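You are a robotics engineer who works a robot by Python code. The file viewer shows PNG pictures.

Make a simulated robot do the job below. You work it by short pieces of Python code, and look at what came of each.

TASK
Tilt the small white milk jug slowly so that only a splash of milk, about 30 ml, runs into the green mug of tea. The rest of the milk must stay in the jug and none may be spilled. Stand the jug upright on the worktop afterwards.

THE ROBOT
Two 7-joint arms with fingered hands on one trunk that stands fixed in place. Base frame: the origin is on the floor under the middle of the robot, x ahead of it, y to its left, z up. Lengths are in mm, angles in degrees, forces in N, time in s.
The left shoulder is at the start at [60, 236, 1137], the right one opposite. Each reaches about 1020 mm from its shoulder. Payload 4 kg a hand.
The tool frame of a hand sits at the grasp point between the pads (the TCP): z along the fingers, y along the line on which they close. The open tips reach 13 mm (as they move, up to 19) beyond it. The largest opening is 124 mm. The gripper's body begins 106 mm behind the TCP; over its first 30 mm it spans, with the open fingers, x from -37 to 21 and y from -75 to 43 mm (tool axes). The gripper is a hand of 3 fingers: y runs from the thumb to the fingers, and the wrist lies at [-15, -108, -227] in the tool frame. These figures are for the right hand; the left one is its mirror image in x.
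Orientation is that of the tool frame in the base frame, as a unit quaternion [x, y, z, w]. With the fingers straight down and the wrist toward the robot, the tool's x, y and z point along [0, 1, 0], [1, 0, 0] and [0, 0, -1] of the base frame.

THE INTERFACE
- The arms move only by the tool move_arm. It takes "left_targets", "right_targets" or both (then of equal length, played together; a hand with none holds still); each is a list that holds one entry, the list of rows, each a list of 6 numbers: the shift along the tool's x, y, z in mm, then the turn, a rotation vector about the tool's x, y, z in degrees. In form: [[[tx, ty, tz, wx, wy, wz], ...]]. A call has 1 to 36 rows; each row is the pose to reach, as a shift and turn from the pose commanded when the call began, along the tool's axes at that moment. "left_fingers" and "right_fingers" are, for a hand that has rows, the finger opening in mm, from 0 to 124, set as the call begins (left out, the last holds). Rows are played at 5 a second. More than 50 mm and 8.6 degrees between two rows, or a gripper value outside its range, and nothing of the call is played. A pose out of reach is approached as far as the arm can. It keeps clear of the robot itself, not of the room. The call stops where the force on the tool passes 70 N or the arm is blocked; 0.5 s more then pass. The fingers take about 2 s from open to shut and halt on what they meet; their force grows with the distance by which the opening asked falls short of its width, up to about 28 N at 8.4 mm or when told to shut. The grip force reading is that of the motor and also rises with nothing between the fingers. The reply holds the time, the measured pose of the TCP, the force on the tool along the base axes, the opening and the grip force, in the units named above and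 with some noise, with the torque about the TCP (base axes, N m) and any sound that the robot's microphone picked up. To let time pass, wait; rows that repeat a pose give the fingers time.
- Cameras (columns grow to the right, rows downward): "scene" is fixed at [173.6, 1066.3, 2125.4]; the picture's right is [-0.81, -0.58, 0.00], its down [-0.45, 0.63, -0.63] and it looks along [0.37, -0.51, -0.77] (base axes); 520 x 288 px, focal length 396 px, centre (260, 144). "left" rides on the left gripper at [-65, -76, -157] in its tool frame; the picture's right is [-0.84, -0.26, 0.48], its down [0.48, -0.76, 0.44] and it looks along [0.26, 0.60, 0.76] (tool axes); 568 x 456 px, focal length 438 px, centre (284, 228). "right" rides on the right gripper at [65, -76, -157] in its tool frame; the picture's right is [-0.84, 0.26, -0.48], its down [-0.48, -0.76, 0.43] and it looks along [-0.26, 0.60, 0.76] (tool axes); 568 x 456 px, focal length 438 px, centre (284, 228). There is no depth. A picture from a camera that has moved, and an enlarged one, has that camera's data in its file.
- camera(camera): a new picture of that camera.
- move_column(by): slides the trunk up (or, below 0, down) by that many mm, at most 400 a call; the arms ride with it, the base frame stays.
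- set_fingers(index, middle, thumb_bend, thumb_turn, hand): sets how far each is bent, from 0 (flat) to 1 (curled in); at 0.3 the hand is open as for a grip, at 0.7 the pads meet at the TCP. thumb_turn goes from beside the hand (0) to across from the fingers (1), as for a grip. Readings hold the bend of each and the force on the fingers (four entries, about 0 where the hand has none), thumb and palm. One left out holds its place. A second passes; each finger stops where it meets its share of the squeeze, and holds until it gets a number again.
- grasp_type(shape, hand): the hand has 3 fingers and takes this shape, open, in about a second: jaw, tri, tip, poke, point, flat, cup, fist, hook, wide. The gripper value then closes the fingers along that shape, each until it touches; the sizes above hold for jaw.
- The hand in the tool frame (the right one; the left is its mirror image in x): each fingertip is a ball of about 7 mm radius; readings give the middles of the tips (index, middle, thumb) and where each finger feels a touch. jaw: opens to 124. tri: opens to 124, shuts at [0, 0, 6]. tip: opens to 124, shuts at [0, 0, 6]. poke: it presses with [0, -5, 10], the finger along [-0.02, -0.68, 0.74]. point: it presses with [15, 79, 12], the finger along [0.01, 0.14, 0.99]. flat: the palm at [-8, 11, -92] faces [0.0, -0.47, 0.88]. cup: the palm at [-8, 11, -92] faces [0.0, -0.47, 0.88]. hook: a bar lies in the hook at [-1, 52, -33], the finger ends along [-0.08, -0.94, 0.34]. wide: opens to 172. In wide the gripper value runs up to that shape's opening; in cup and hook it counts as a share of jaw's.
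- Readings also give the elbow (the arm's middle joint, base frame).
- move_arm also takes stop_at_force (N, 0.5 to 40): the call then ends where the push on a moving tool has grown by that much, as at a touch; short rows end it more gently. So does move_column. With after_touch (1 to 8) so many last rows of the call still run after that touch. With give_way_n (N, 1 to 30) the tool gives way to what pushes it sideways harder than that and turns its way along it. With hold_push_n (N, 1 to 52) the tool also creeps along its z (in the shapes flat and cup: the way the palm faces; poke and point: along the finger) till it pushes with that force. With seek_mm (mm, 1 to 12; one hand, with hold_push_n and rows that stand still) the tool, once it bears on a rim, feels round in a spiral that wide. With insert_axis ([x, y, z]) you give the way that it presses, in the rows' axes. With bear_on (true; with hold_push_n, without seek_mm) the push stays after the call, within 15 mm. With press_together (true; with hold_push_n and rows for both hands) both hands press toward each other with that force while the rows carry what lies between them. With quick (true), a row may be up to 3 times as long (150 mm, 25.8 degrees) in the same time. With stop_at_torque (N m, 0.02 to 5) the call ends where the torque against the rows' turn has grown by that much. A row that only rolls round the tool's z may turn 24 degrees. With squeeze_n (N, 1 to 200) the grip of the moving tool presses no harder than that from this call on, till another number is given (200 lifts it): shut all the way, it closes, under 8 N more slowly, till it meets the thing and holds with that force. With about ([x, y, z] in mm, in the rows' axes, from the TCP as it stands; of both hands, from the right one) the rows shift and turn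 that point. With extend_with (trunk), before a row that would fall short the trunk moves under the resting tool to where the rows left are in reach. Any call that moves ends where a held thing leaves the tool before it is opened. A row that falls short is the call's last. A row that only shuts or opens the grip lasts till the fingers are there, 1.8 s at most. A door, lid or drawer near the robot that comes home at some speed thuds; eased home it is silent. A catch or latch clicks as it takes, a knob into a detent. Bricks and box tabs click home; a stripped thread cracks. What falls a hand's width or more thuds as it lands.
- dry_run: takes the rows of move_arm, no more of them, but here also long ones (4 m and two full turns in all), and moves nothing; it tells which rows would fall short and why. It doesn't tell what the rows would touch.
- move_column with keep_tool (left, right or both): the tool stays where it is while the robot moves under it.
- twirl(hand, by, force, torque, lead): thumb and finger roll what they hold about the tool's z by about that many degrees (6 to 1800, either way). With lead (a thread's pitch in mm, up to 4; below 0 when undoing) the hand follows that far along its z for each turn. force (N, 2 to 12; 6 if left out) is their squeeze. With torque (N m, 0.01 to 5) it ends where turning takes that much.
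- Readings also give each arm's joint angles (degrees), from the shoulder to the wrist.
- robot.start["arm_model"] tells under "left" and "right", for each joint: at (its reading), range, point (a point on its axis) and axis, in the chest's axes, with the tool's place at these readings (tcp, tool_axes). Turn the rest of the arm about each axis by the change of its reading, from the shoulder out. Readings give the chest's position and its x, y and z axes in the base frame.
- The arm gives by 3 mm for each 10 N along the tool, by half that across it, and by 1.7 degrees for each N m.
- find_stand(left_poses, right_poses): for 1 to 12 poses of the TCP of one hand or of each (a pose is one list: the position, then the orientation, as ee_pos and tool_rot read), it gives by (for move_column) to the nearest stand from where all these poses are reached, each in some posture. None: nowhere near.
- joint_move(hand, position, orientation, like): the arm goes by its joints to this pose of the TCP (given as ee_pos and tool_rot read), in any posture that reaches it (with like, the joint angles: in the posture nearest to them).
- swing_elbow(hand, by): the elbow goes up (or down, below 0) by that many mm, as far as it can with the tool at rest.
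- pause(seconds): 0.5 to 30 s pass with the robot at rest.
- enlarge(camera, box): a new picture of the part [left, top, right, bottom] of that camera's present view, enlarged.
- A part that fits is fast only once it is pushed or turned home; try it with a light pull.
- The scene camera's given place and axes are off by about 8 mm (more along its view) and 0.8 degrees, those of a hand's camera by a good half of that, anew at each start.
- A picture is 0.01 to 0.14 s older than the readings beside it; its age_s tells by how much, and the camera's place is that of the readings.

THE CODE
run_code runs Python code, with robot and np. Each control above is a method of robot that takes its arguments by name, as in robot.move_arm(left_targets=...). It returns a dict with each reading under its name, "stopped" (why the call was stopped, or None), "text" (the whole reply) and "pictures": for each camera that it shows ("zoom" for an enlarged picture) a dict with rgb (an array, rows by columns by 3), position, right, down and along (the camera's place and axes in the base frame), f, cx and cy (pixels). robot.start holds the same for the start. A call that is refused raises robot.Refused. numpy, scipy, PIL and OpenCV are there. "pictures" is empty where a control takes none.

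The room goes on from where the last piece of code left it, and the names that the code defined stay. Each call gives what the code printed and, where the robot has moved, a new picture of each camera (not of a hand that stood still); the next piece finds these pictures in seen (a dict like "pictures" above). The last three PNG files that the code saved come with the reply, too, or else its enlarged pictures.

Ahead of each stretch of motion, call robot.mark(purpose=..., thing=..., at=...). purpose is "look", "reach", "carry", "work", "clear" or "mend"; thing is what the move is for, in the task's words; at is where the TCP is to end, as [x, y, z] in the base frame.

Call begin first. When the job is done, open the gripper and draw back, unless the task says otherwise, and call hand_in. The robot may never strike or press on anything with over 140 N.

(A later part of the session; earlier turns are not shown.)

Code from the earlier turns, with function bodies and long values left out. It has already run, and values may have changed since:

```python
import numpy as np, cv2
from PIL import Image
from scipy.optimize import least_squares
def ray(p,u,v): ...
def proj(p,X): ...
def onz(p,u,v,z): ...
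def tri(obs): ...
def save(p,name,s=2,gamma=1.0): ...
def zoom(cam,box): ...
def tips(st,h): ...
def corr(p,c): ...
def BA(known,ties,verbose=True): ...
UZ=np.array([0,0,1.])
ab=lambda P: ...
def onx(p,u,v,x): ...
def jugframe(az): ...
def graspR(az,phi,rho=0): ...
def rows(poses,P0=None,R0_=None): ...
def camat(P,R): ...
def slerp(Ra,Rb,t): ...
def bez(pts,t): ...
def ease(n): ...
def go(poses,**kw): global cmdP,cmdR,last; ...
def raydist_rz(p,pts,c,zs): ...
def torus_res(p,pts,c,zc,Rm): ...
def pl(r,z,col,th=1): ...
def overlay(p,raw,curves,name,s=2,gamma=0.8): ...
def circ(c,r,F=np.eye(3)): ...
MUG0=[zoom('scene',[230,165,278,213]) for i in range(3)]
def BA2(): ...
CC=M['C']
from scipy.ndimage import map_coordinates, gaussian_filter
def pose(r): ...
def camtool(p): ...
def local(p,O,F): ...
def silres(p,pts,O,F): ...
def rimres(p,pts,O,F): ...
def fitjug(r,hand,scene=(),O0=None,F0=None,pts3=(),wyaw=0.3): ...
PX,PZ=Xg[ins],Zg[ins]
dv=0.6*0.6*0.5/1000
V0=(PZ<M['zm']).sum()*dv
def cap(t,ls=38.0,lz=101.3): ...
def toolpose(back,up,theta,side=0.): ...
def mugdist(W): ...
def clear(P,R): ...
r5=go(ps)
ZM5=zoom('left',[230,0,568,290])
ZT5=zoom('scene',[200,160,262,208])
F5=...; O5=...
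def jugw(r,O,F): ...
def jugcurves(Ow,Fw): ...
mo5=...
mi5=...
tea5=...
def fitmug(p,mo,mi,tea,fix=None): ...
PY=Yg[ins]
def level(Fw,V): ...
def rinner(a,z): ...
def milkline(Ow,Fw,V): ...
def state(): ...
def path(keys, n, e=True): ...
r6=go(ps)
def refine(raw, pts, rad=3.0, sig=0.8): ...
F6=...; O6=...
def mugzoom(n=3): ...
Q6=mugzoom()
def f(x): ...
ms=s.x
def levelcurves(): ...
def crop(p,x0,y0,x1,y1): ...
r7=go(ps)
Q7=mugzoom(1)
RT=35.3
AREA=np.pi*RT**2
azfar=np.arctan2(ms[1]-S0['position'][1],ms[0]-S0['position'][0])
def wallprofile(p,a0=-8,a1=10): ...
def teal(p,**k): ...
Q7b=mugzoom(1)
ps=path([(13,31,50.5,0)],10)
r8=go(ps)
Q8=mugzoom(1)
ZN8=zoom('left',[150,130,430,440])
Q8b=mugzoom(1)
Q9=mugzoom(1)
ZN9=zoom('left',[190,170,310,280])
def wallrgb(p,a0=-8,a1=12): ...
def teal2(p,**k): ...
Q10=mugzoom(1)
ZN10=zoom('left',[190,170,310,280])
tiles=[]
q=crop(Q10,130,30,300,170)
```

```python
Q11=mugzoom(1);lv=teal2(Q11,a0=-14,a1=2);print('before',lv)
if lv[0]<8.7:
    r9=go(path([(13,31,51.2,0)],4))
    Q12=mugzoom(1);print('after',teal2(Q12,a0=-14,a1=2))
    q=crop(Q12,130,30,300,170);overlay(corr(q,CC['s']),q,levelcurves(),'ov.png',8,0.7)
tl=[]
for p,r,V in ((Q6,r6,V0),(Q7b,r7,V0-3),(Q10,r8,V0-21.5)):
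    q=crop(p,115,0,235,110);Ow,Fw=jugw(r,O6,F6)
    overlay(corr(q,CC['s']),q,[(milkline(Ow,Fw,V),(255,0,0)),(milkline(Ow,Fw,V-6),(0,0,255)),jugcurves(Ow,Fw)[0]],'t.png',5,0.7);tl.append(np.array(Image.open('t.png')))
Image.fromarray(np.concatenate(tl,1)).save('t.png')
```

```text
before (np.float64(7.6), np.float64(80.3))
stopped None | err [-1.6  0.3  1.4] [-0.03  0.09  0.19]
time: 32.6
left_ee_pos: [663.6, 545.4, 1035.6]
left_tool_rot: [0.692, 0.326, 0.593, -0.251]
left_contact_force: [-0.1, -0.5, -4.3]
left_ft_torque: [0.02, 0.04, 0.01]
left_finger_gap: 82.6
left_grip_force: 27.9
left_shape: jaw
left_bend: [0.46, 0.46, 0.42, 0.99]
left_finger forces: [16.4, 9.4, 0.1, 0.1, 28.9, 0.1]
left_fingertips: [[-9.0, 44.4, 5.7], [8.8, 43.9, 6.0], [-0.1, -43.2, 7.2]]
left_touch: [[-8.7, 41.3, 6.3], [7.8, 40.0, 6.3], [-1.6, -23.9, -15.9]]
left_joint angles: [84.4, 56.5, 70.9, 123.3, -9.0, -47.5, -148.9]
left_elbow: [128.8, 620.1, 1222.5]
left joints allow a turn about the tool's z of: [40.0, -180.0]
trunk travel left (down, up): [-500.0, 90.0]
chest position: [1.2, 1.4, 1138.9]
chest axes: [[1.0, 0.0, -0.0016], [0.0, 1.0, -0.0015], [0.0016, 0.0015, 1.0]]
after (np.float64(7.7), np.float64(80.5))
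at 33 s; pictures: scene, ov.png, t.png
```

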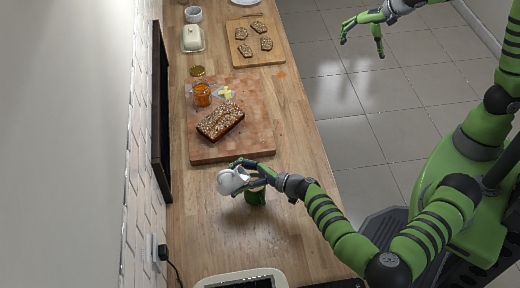

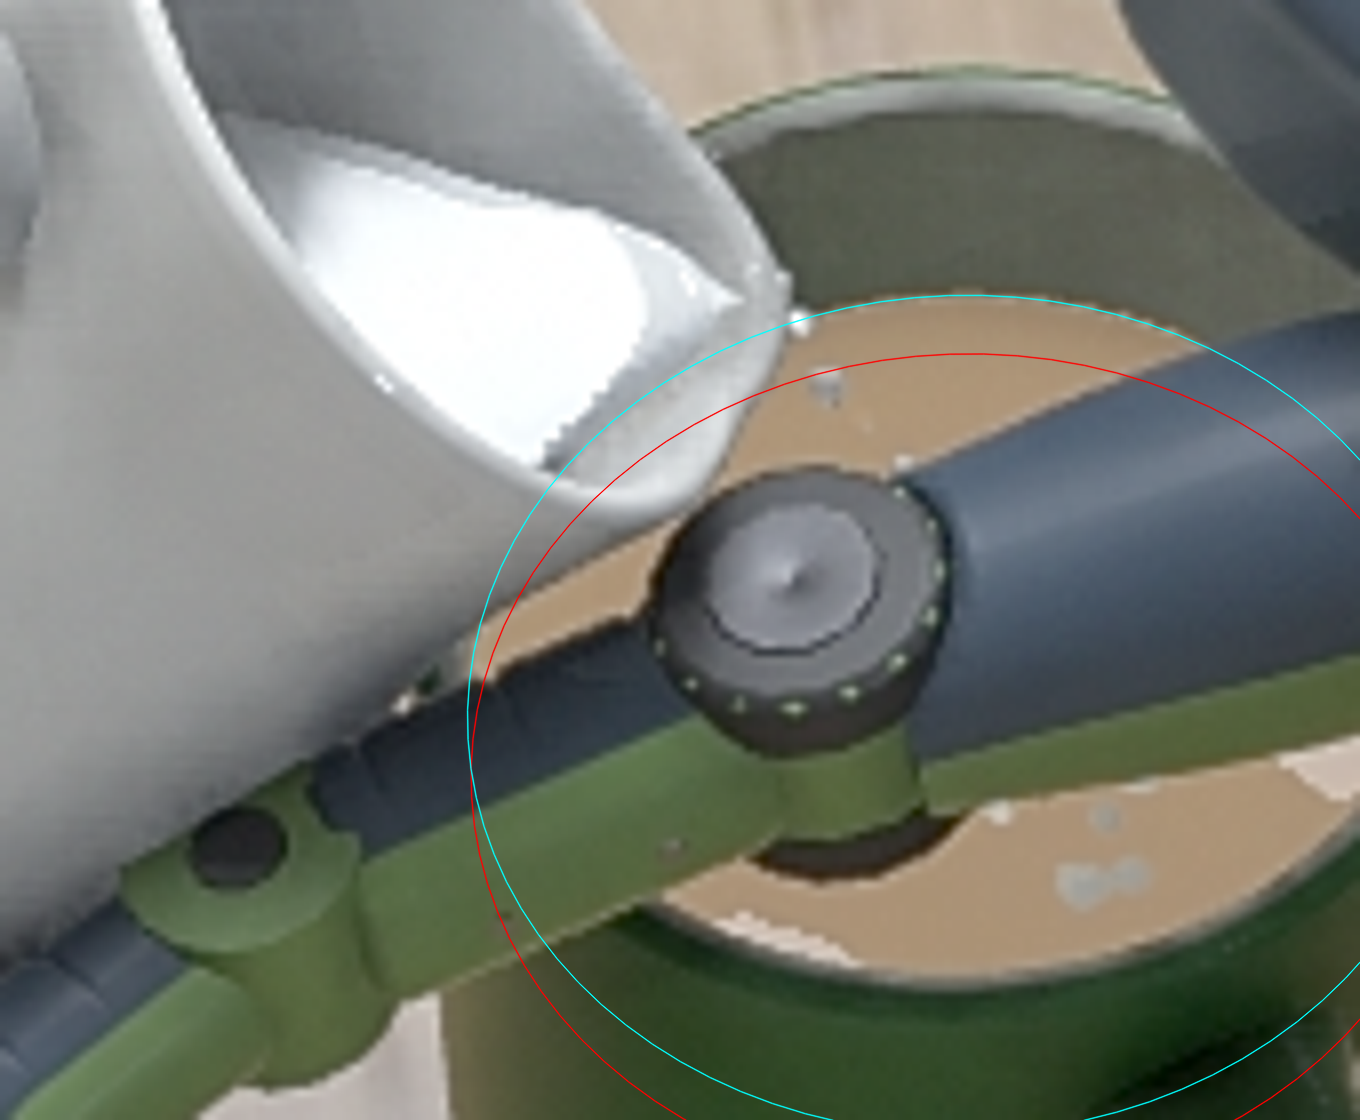

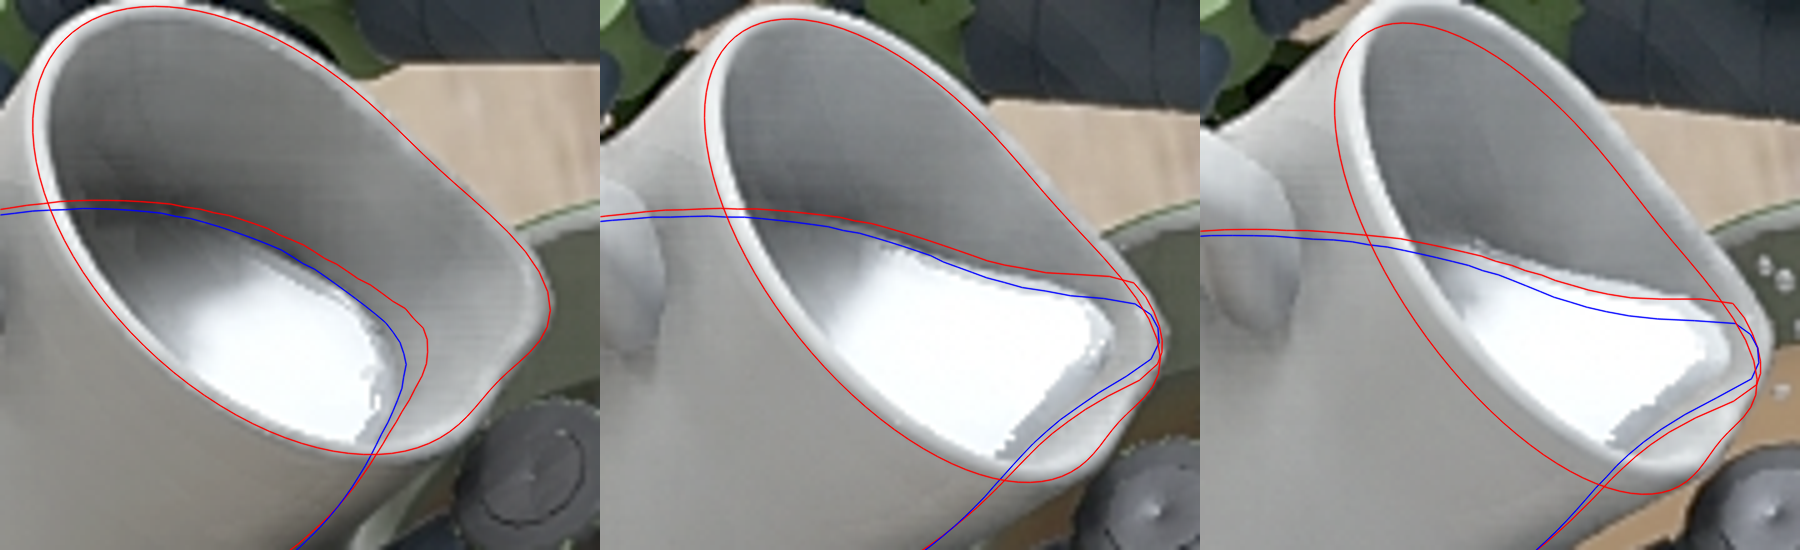

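```python
Q13=mugzoom(1);print(teal2(Q13,a0=-14,a1=2),wallrgb(Q13)[1][60].round(0))
ZN13=zoom('left',[190,170,310,280]);save(ZN13,'zn.png',1.5,0.7)
q=crop(Q13,130,30,300,170);overlay(corr(q,CC['s']),q,levelcurves(),'ov.png',8,0.7)
```

```text
(np.float64(8.6), np.float64(107.7)) [155. 131. 100.]
at 36 s; pictures: zn.png, ov.png
```

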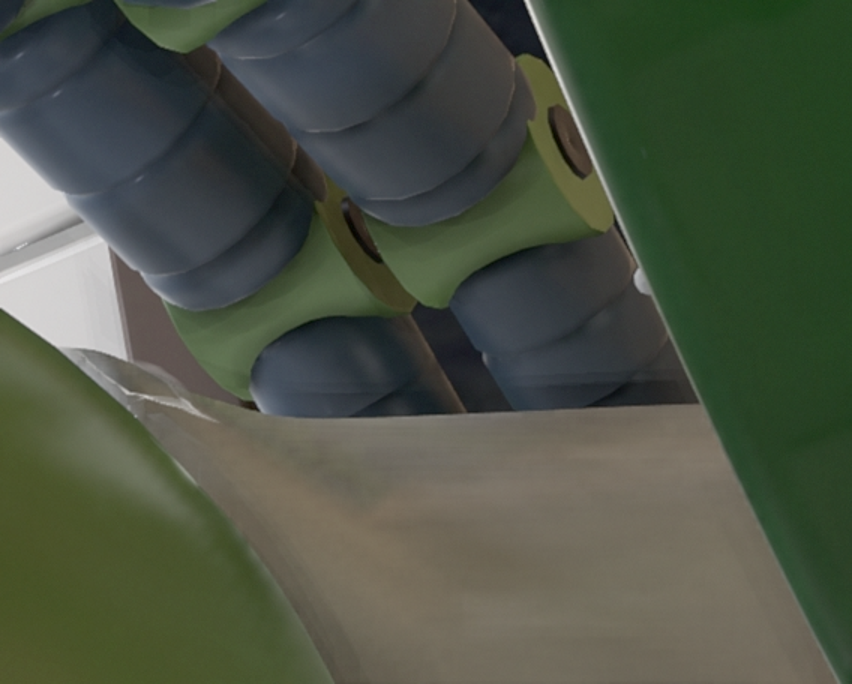

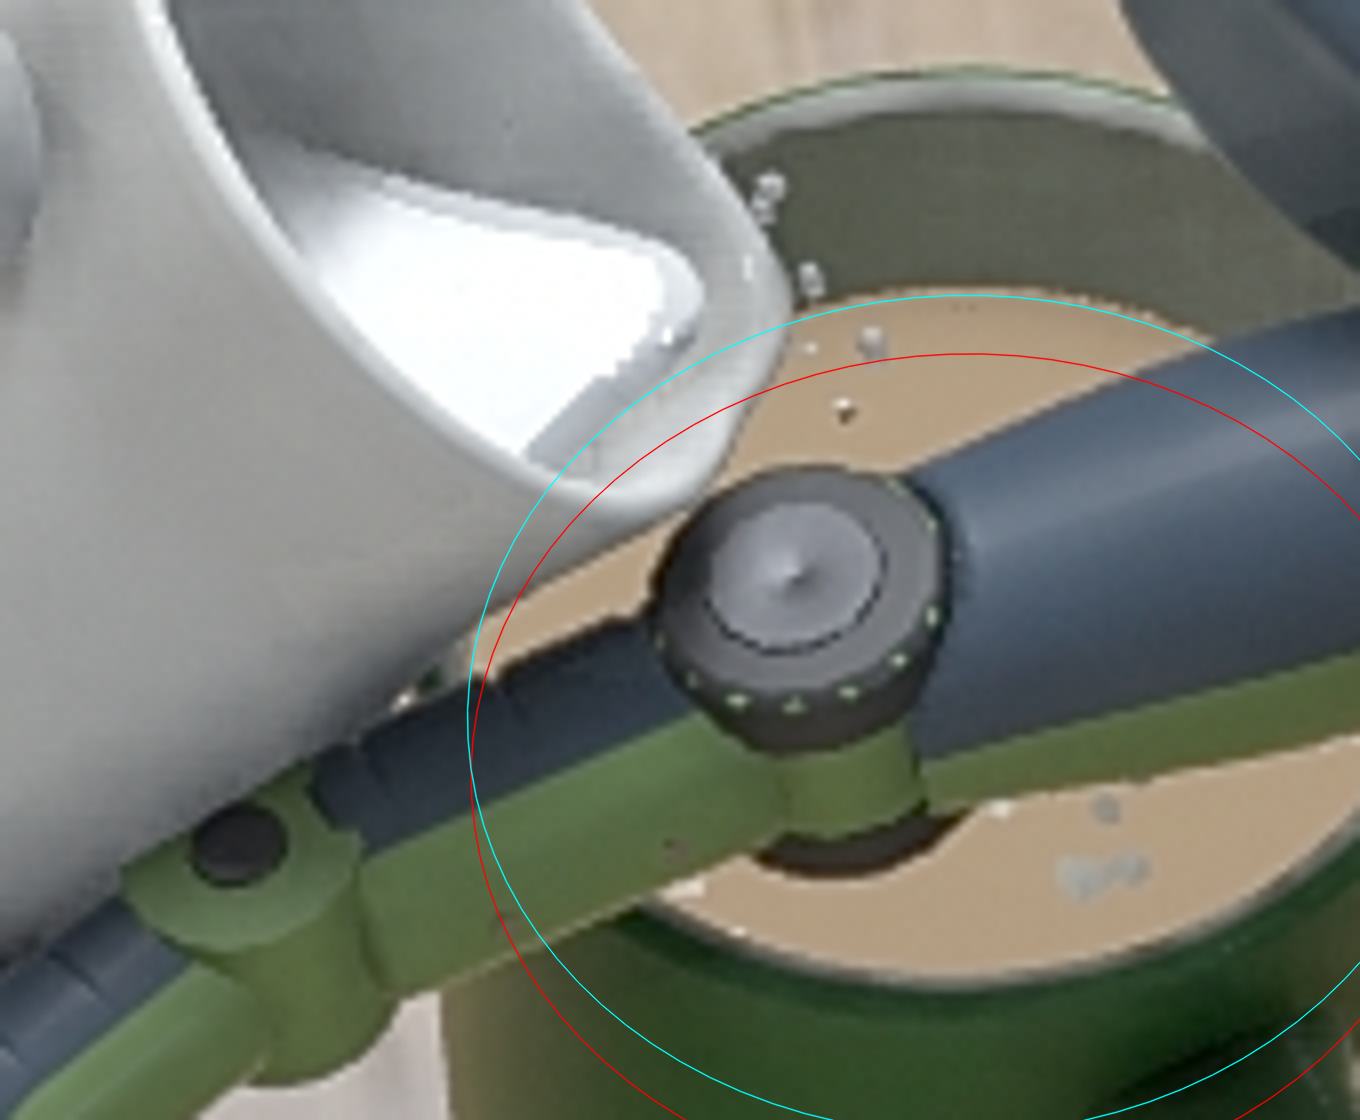

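```python
ps=path([(12,35,43,0),(11,44,34,0),(44,52,24,0)],16)
print([tuple(map(float,clear(*p))) for p in ps[::2]+ps[-1:]])
assert min(clear(*p)[0] for p in ps)>5
robot.mark(purpose='work',thing='tilt the milk jug back to end the pour',at=[float(v) for v in ps[-1][0]])
r10=go(ps)
ZM10=zoom('left',[230,0,568,290]); save(ZM10,'zm.png',2,0.7)
ZT10=zoom('scene',[200,160,262,208]); save(ZT10,'zs2.png',3,0.8)
ZN10=zoom('left',[150,200,430,440]); save(ZN10,'zn.png',2,0.7)
```

```text
[(12.1, 72.0, 9.0, 56.0), (11.1, 71.0, 9.3, 60.0), (9.7, 68.0, 10.4, 69.0), (8.9, 65.0, 12.9, 81.0), (10.5, 63.0, 16.8, 95.0), (15.5, 61.0, 21.9, 98.0), (22.3, 61.0, 27.2, 98.0), (27.3, 60.0, 30.9, 98.0), (28.0, 60.0, 31.4, 98.0)]
stopped None | err [-1.1 -1.5  2. ] [ 0.07 -0.24  0.01]
time: 39.0
left_ee_pos: [678.0, 560.2, 1028.6]
left_tool_rot: [0.806, 0.385, 0.416, -0.167]
left_contact_force: [-0.5, 0.4, -4.2]
left_ft_torque: [0.0, 0.06, 0.0]
left_finger_gap: 82.6
left_grip_force: 27.9
left_shape: jaw
left_bend: [0.46, 0.46, 0.42, 0.99]
left_finger forces: [16.4, 9.2, 0.0, 0.0, 28.5, 0.0]
left_fingertips: [[-9.0, 44.4, 5.7], [8.8, 43.9, 6.0], [-0.1, -43.2, 7.2]]
left_touch: [[-10.1, 40.3, 5.3], [8.0, 39.5, 4.9], [-1.7, -24.5, -15.4]]
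left_joint angles: [78.9, 39.2, 65.6, 111.9, 26.9, -21.1, -144.9]
left_elbow: [145.6, 572.9, 1328.4]
left joints allow a turn about the tool's z of: [20.0, -160.0]
trunk travel left (down, up): [-500.0, 90.0]
chest position: [1.7, 0.5, 1135.6]
chest axes: [[1.0, 0.0, -0.0017], [0.0, 1.0, -0.0015], [0.0017, 0.0015, 1.0]]
at 39 s; pictures: scene, left, zm.png, zs2.png, zn.png
```

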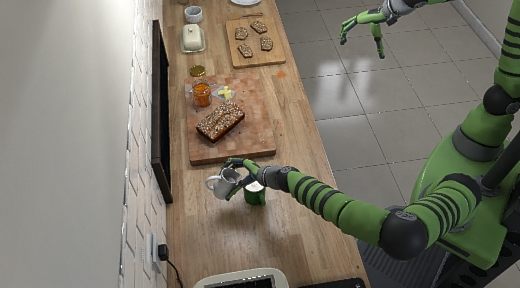

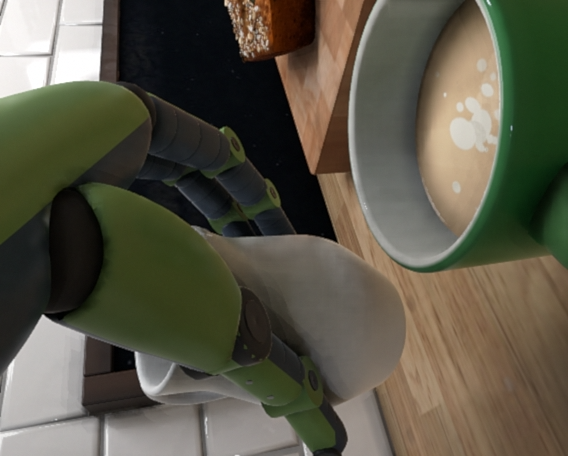

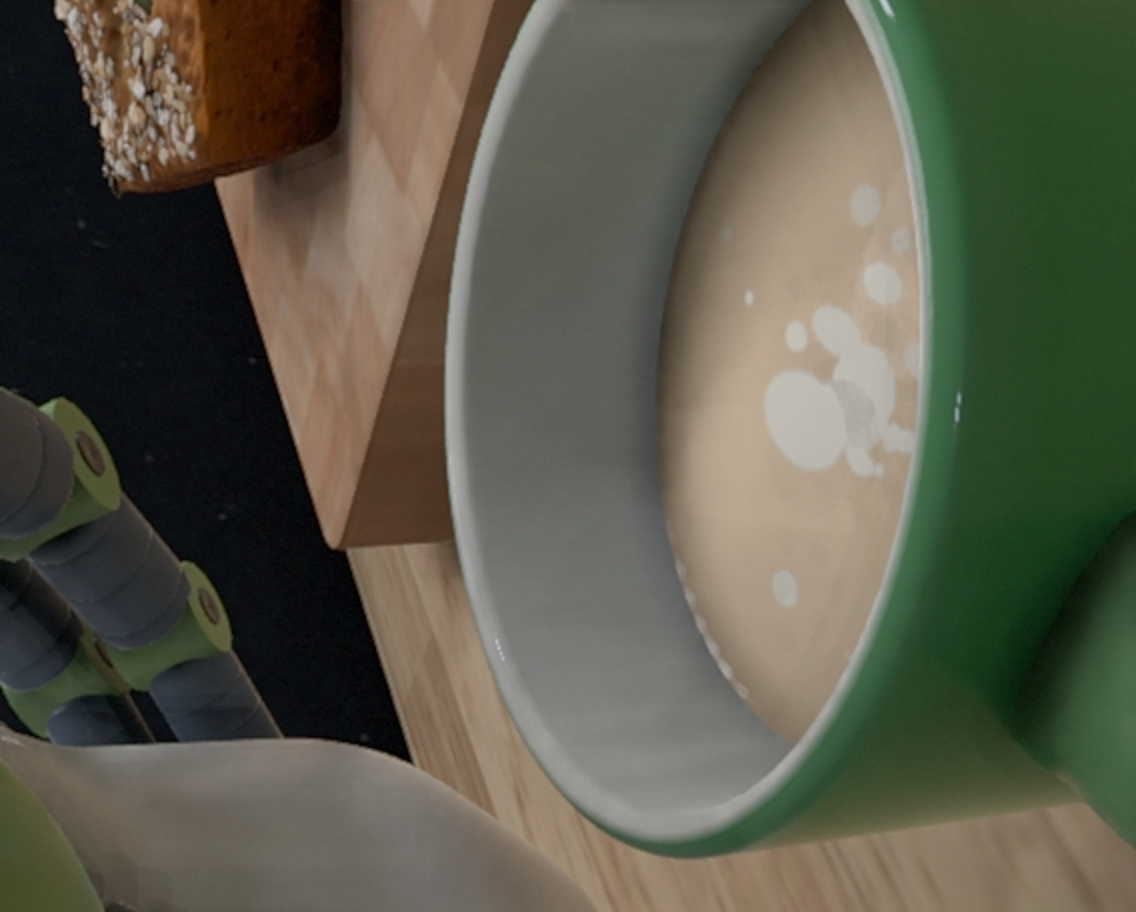

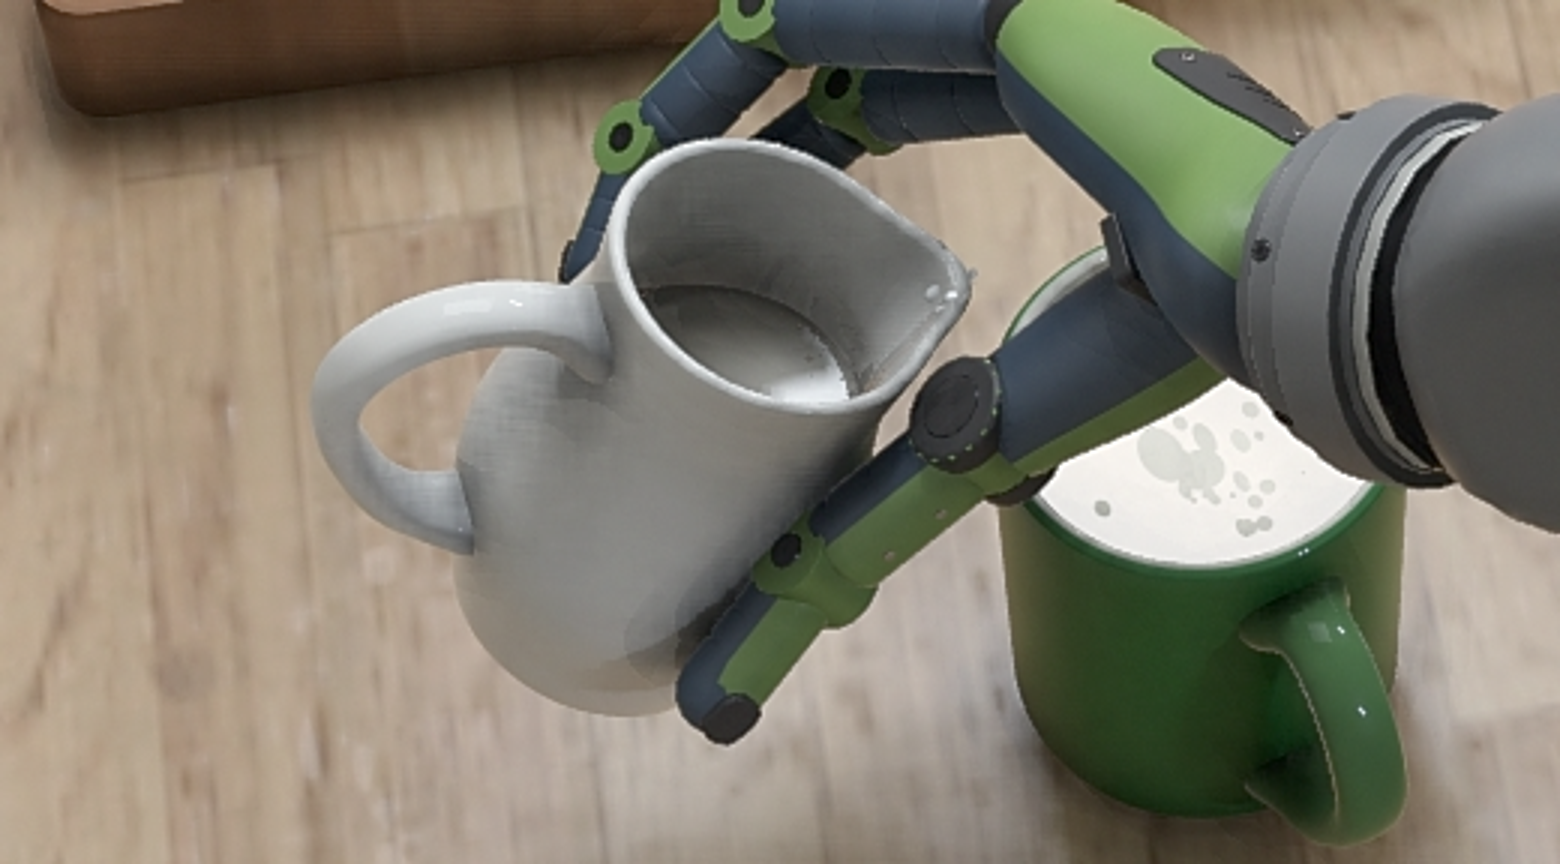

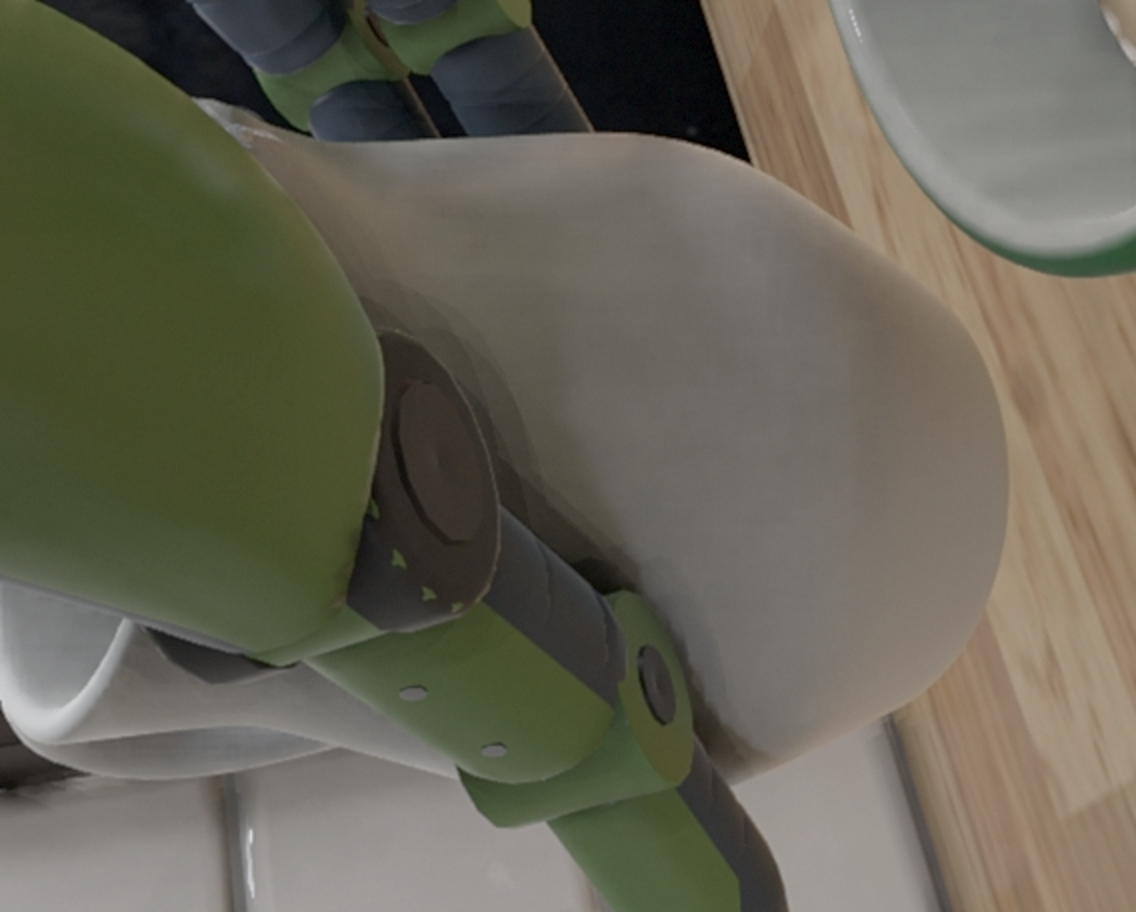

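```python
mo10=np.array([(533,3),(502,68),(473,160),(453,260),(445,380),(448,480),(463,580),(490,670),(535,755),(590,818),(640,849),(690,857)])/2
mi10=np.array([(855,20),(882,80),(903,160),(917,260),(920,360),(915,460),(897,555),(868,640),(830,700),(785,755),(745,790),(700,812)])/2
tea10=np.array([(795,15),(755,62),(720,120),(688,200),(667,285),(658,370),(658,450),(667,530),(686,600),(720,670),(755,714),(785,742)])/2
for nm,Z,mo,mi,te in (('before',ZM5,mo5,mi5,tea5),('after',ZM10,mo10,mi10,tea10)):
    print(nm);c=corr(Z,CC['l'])
    a,b,t=refine(Z,mo,2.5),refine(Z,mi[:9],2.5),refine(Z,te,2.5)
    fitmug(c,a,b,t);fitmug(c,a,b,t,35.3)
# jug: pose from the scene rim, then the volume that fits the milk line
rim10=np.array([(830,165),(780,145),(730,137),(680,144),(640,168),(612,210),(610,255),(630,310),(675,367),(730,400),(790,415),(835,416)])/3
rim5b=np.array([(825,171),(775,150),(720,142),(670,149),(630,174),(603,217),(603,260),(622,315),(667,372),(722,405),(785,420),(830,420)])/3
line5=np.array([(650,278),(700,269),(750,275),(800,296),(835,325),(855,355)])/3
line10=np.array([(655,287),(700,284),(750,290),(795,309),(830,340),(852,375)])/3
def jugvol(Z,r,O,F,rim,line):
    c=corr(Z,CC['s']);Ow,Fw=jugw(r,O,F);rim=refine(Z,rim,1.5)
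    s=least_squares(lambda x:rimres(c,rim,Ow+c['right']*x[0]+c['down']*x[1],Fw),[0,0]);Ow=Ow+c['right']*s.x[0]+c['down']*s.x[1]
    Vs=[]
    for u,v in line:
        o,d=ray(local(c,Ow,Fw),u,v);zz=np.linspace(95,30,651);Q=o+np.outer((zz-o[2])/d[2],d)
        e=np.hypot(Q[:,0],Q[:,1])-rinner(np.pi+0*zz,zz);i=np.where((e[:-1]<0)&(e[1:]>=0))[0]
        if len(i): h=Q[i[0]]@Fw[2];Vs.append(((PX*Fw[2,0]+PY*Fw[2,1]+PZ*Fw[2,2])<h).sum()*dv)
    print('shift',s.x.round(1),np.round(Vs,1),np.mean(Vs).round(1))
jugvol(ZT5,r5,O5,F5,rim5b,refine(ZT5,line5,1.5));jugvol(ZT10,r10,O6,F6,rim10,refine(ZT10,line10,1.5))
save(np.concatenate([ZT5['rgb'][35:150,190:335],ZT10['rgb'][35:150,190:335]],1),'t.png',6,0.6)
```

```text
before
mug [6.19550e+02 4.82180e+02 1.00776e+03 5.00000e-01 9.76560e+02 3.52300e+01] depth 31.2 0.38
mug [6.17830e+02 4.82060e+02 1.00839e+03 6.70000e-01 9.77550e+02 3.60000e+01] depth 30.85 0.25
after
mug [6.19620e+02 4.81520e+02 1.00749e+03 8.80000e-01 9.81230e+02 3.62800e+01] depth 26.26 0.42
mug [6.18060e+02 4.81560e+02 1.00774e+03 5.40000e-01 9.82750e+02 3.60000e+01] depth 24.99 0.36
shift [ 0.3 -0.1] [174.8 178.3 179.1 170.2 176.5 181.7] 176.8
shift [0.  0.1] [144.  146.8 149.4 151.3 145.8 146.7] 147.3
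at 39 s; pictures: t.png
```

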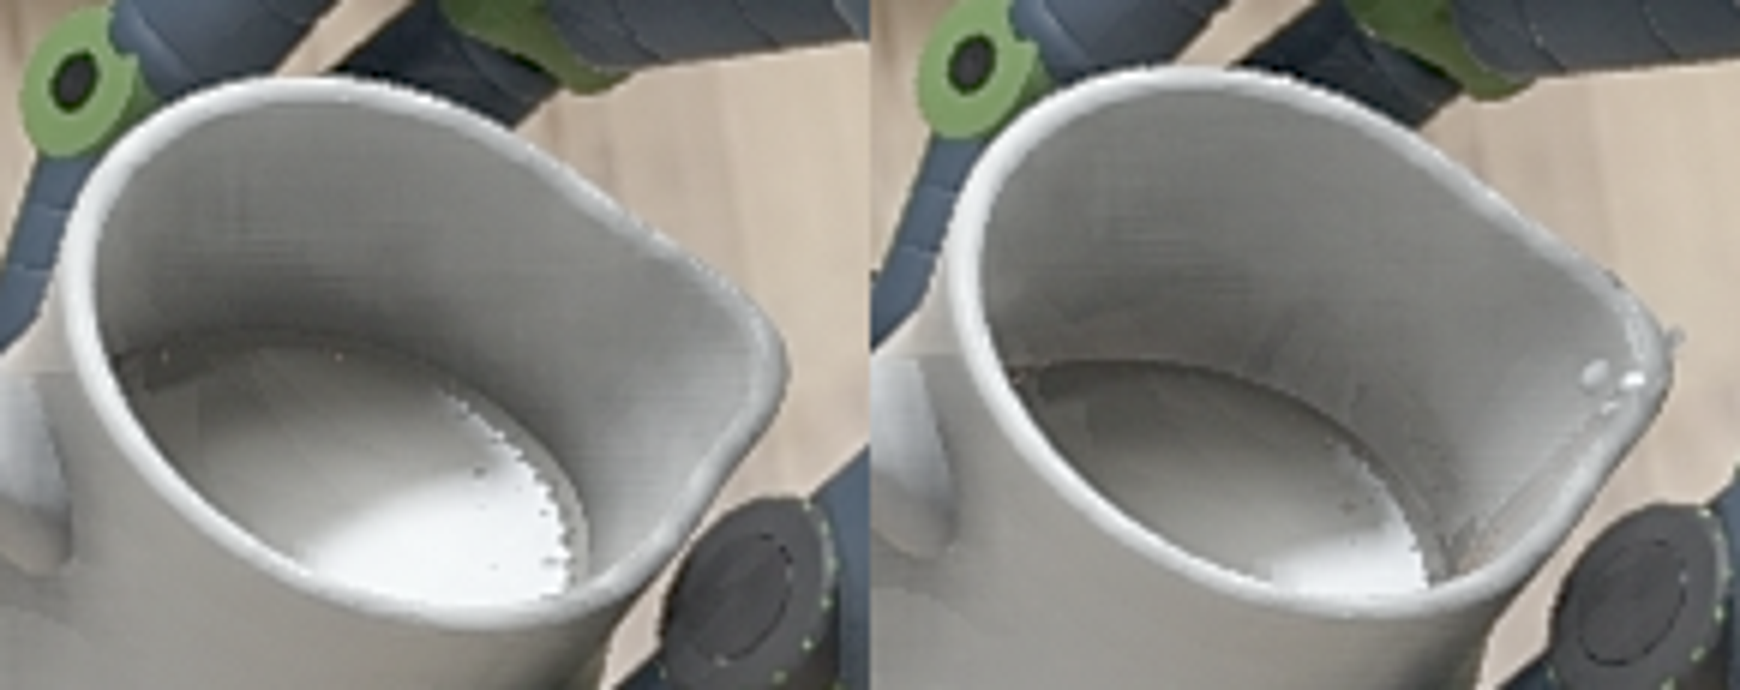

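```python
from scipy.interpolate import splprep,splev
def dense(pts,n=40):
    tck,_=splprep(pts.T,s=0,k=3);return np.array(splev(np.linspace(0,1,n),tck)).T
def raycirc(p,pts,c,Rr):
    # signed distance of each ray to a horizontal circle (positive: ray passes outside)
    out=[];tt=np.linspace(-np.pi,np.pi,1441);C=np.array(c)+Rr*np.stack([np.cos(tt),np.sin(tt),0*tt],1)
    for u,v in pts:
        o,d=ray(p,u,v);dd=(np.cross(C-o,d)**2).sum(1);i=np.clip(np.argmin(dd),1,len(tt)-2)
        a,b,e=dd[i-1:i+2];m=b-(e-a)**2/(8*(a-2*b+e)+1e-12);W=o+d*(c[2]-o[2])/d[2]
        out.append(np.sqrt(max(m,0))*np.sign(np.hypot(*(W[:2]-c[:2]))-Rr))
    return np.array(out)
data=[]
for Z,mo,mi,te in ((ZM5,mo5,mi5,tea5),(ZM10,mo10,mi10,tea10)):
    data.append((corr(Z,CC['l']),refine(Z,dense(mo,30),2.5),refine(Z,dense(mi[:10],24),2.5),refine(Z,dense(te,30),2.5)))
def f(x,rt=None):
    res=[]
    for k,(c,a,b,t) in enumerate(data):
        C=x[3*k:3*k+3];r_=x[10] if rt is None else rt
        res+=[raycirc(c,a,C,37.9)-x[8],raycirc(c,b,C,37.9)+x[9],raycirc(c,t,C-UZ*x[6+k],r_)]
    res.append([(x[8]-1.7)*.5,(x[9]-1.7)*.5,(x[10]-35.5)*.1]);return np.concatenate(res)
for rt in (None,35.,36.):
    s=least_squares(f,[620,482,1006,620,482,1006,30,24,1.7,1.7,35.5],args=(rt,));print(s.x.round(2),'rise',(s.x[6]-s.x[7]).round(2),s.fun.std().round(3))
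tl=[]
for k,(Z,(c,a,b,t)) in enumerate(zip((ZM5,ZM10),data)):
    q=crop(Z,200,0,560,456);C=s.x[3*k:3*k+3]
    overlay(corr(q,CC['l']),q,[(circ(C,37.9),(255,0,0))]+[(circ(C-UZ*s.x[6+j],36.),col) for j,col in ((0,(255,255,0)),(1,(0,255,255)))],'t.png',2,0.7);tl.append(np.array(Image.open('t.png')))
Image.fromarray(np.concatenate(tl,1)).save('t.png')
```

```text
[ 619.86  481.96 1004.36  618.9   481.46 1004.24   28.36   22.17    2.17
    2.16   35.6 ] rise 6.19 0.173
[ 618.85  481.97 1005.21  617.79  481.48 1005.08   28.1    21.99    1.77
    2.24   35.5 ] rise 6.11 0.177
[ 620.51  481.96 1003.82  619.6   481.45 1003.71   28.54   22.3     2.41
    2.11   35.5 ] rise 6.24 0.175
at 39 s; pictures: t.png
```

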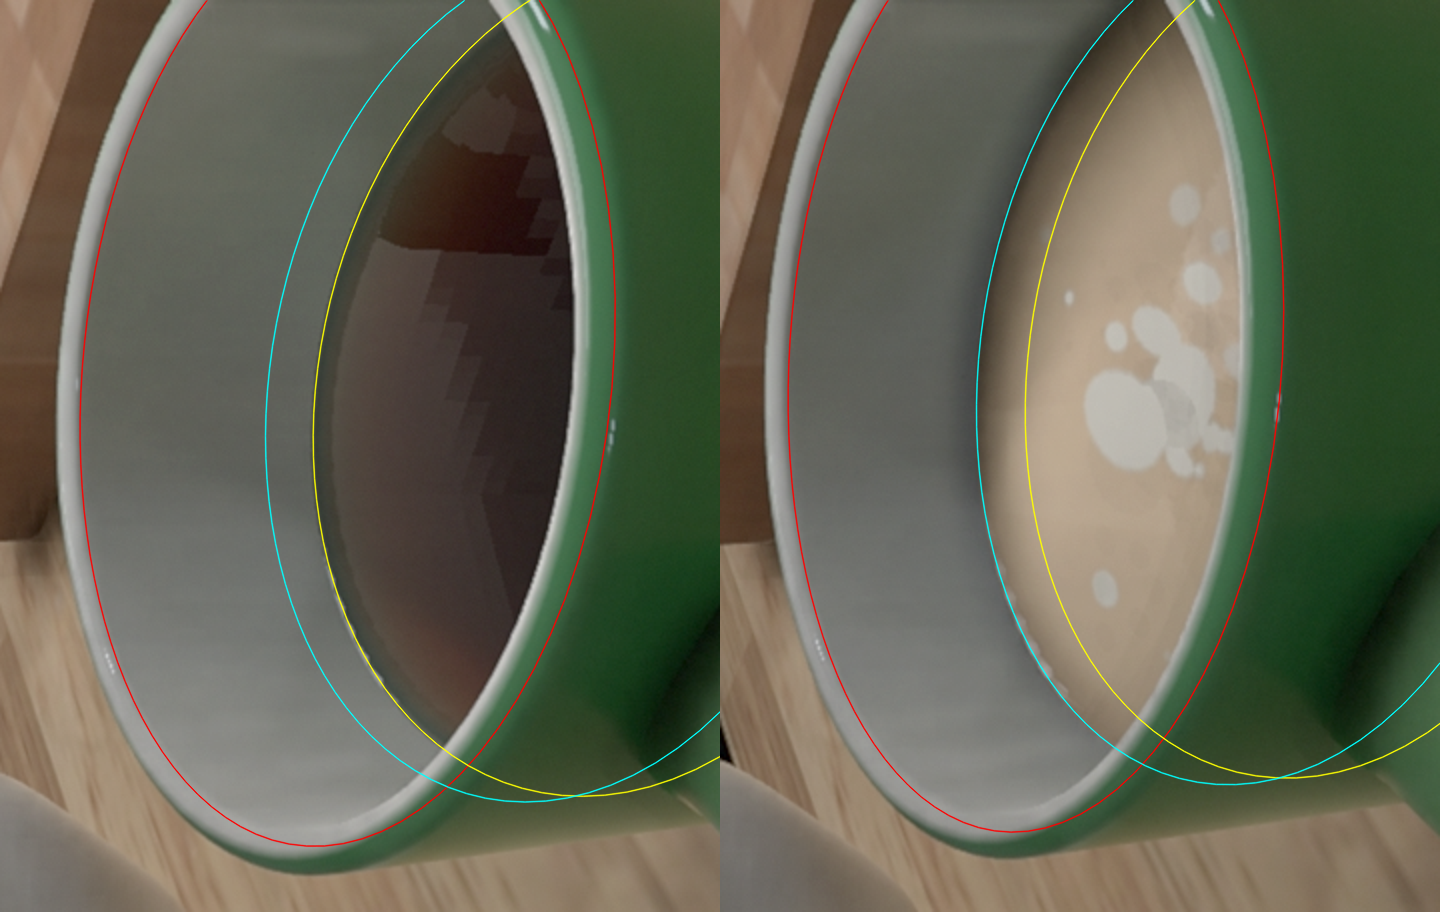

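```python
def avgzoom(cam,box,n=4):
    zs_=[zoom(cam,box) for i in range(n)];p=dict(zs_[0]);p['rgb']=np.mean([z['rgb'] for z in zs_],0).round().astype(np.uint8);return p
ZT10b=avgzoom('scene',[200,160,262,208])
def jugalign(Z,r,O,F,rim):
    c=corr(Z,CC['s']);Ow,Fw=jugw(r,O,F);rim=refine(Z,dense(rim,30),1.5)
    s=least_squares(lambda x:rimres(c,rim,Ow+c['right']*x[0]+c['down']*x[1],Fw),[0,0],diff_step=None,loss='soft_l1',f_scale=0.2)
    print(s.x.round(2),s.fun.std().round(2),np.degrees(np.arccos(Fw[2,2])).round(2));return c,Ow+c['right']*s.x[0]+c['down']*s.x[1],Fw
def unwrap(Z,c,Ow,Fw,Vs,angs):
    im=Z['rgb'].astype(float).mean(2);out=np.zeros((len(Vs),len(angs)));zz=np.linspace(20,101,1621)
    hs=np.sort(PX*Fw[2,0]+PY*Fw[2,1]+PZ*Fw[2,2])[(Vs/dv).astype(int)]
    for j,a in enumerate(angs):
        r=rinner(np.pi+0*zz,zz);Q=np.stack([r*np.cos(a),r*np.sin(a),zz],1);h=Q@Fw[2]
        W=Ow+np.stack([np.interp(hs,h,Q[:,k]) for k in range(3)],1)@Fw.T;uv=proj(c,W)-0.5
        out[:,j]=map_coordinates(im,[uv[:,1],uv[:,0]],order=3)
    return out
Vs=np.arange(120,205,0.5);angs=np.radians(np.arange(10,120,1.0));tl=[]
for Z,r,O,F,rim in ((ZT5,r5,O5,F5,rim5b),(ZT10b,r10,O6,F6,rim10)):
    U=unwrap(Z,*jugalign(Z,r,O,F,rim),Vs,angs);tl.append(U[::-1,::-1])
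    for a0 in (10,30,50,70): 
        pr=U[:,a0:a0+20].mean(1);g_=np.gradient(gaussian_filter(pr,2));m=(Vs>135)&(Vs<190)
        print(' ang',a0+20,'min at',Vs[m][np.argmin(pr[m])],'edge at',Vs[m][np.argmax(g_[m])])
im=np.concatenate(tl,1);im=np.clip((im-30)*2.2,0,255).astype(np.uint8);im=cv2.cvtColor(cv2.resize(im,None,fx=6,fy=6,interpolation=cv2.INTER_CUBIC),cv2.COLOR_GRAY2RGB)
for V in range(130,201,10):
    y=int((Vs[-1]-V)/0.5*6+3);cv2.line(im,(640,y),(680,y),(255,0,0),1);cv2.putText(im,str(V),(690,y+5),0,0.6,(255,0,0),1)
Image.fromarray(im).save('t.png')
ZM10b=zoom('left',[230,0,568,290]);c=corr(ZM10b,CC['l'])
print(np.abs(refine(ZM10b,dense(tea10,30),2.5)-data[1][3]).mean())
```

```text
[ 0.35 -0.02] 0.27 24.24
 ang 30 min at 177.5 edge at 162.5
 ang 50 min at 176.0 edge at 189.0
 ang 70 min at 175.0 edge at 178.0
 ang 90 min at 165.5 edge at 178.5
[0.11 0.04] 0.34 24.21
 ang 30 min at 148.5 edge at 151.0
 ang 50 min at 146.5 edge at 149.5
 ang 70 min at 143.5 edge at 147.5
 ang 90 min at 180.0 edge at 145.0
0.03566973442474867
at 39 s; pictures: t.png
```

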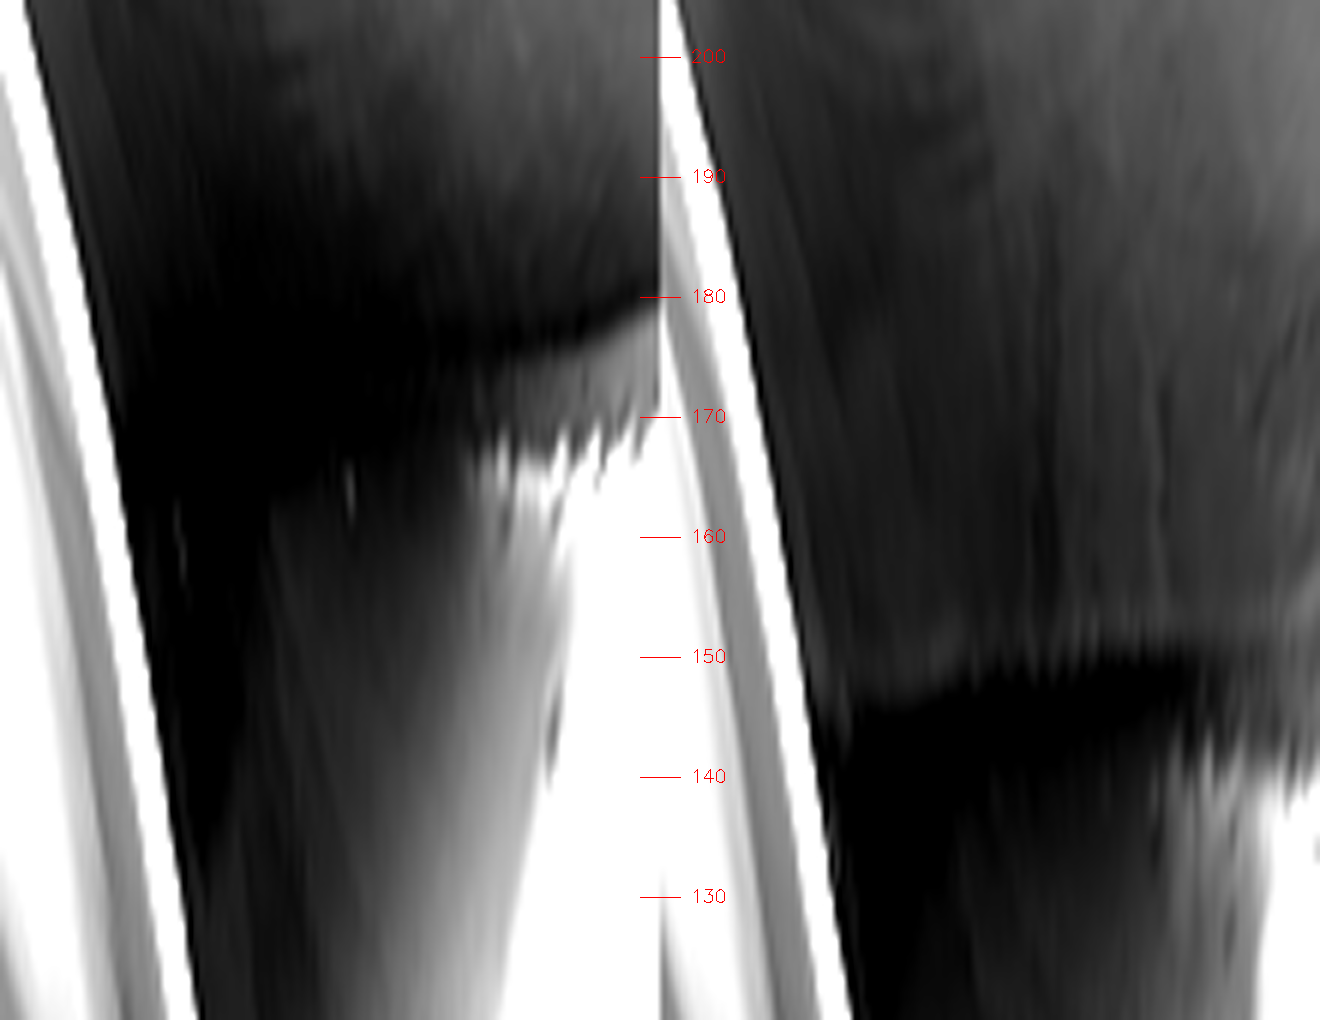

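```python
ps=path([(12,45,35,0),(12,35,46,0),(13,31.5,52.0,0)],22)
print([tuple(map(float,clear(*p))) for p in ps[::2]+ps[-1:]])
assert min(clear(*p)[0] for p in ps)>5
robot.mark(purpose='work',thing='pour the last 5 ml of milk from the jug into the green mug',at=[float(v) for v in ps[-1][0]])
r11=go(ps)
Q14=mugzoom(1);print(teal2(Q14,a0=-14,a1=2),wallrgb(Q14)[1][60].round(0))
ZN14=zoom('left',[150,200,430,440]); save(ZN14,'zn.png',2,0.7)
q=crop(Q14,130,30,300,170);overlay(corr(q,CC['s']),q,levelcurves(),'ov.png',8,0.7)
```

```text
[(27.7, 60.0, 31.1, 98.0), (25.1, 61.0, 29.2, 98.0), (20.8, 62.0, 25.9, 99.0), (16.3, 63.0, 22.2, 100.0), (12.9, 64.0, 18.6, 97.0), (11.1, 66.0, 15.4, 86.0), (10.8, 68.0, 12.9, 75.0), (11.2, 70.0, 11.1, 67.0), (12.0, 72.0, 10.2, 61.0), (12.6, 73.0, 9.7, 57.0), (13.0, 74.0, 9.5, 55.0), (13.0, 74.0, 9.5, 55.0)]
stopped None | err [-0.8 -1.5  0.7] [-0.05  0.24  0.09]
time: 43.7
left_ee_pos: [664.5, 543.7, 1036.3]
left_tool_rot: [0.689, 0.323, 0.597, -0.253]
left_contact_force: [-0.4, 0.2, -4.4]
left_ft_torque: [-0.03, 0.05, 0.0]
left_finger_gap: 82.6
left_grip_force: 28.3
left_shape: jaw
left_bend: [0.46, 0.46, 0.42, 0.99]
left_finger forces: [16.7, 9.2, 0.0, 0.0, 28.6, 0.0]
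left_fingertips: [[-9.2, 44.0, 4.3], [8.8, 43.9, 6.0], [-0.1, -43.2, 7.2]]
left_touch: [[-9.0, 39.4, 6.2], [7.8, 40.9, 5.6], [-3.1, -24.8, -14.8]]
left_joint angles: [84.5, 55.9, 70.9, 123.5, -9.8, -47.6, -148.3]
left_elbow: [126.8, 619.6, 1219.8]
left joints allow a turn about the tool's z of: [40.0, -180.0]
trunk travel left (down, up): [-500.0, 90.0]
chest position: [2.3, 0.9, 1135.1]
chest axes: [[1.0, 0.0, -0.0016], [0.0, 1.0, -0.0015], [0.0016, 0.0015, 1.0]]
(np.float64(7.4), np.float64(14.6)) [53. 45. 32.]
at 44 s; pictures: scene, left, zn.png, ov.png
```

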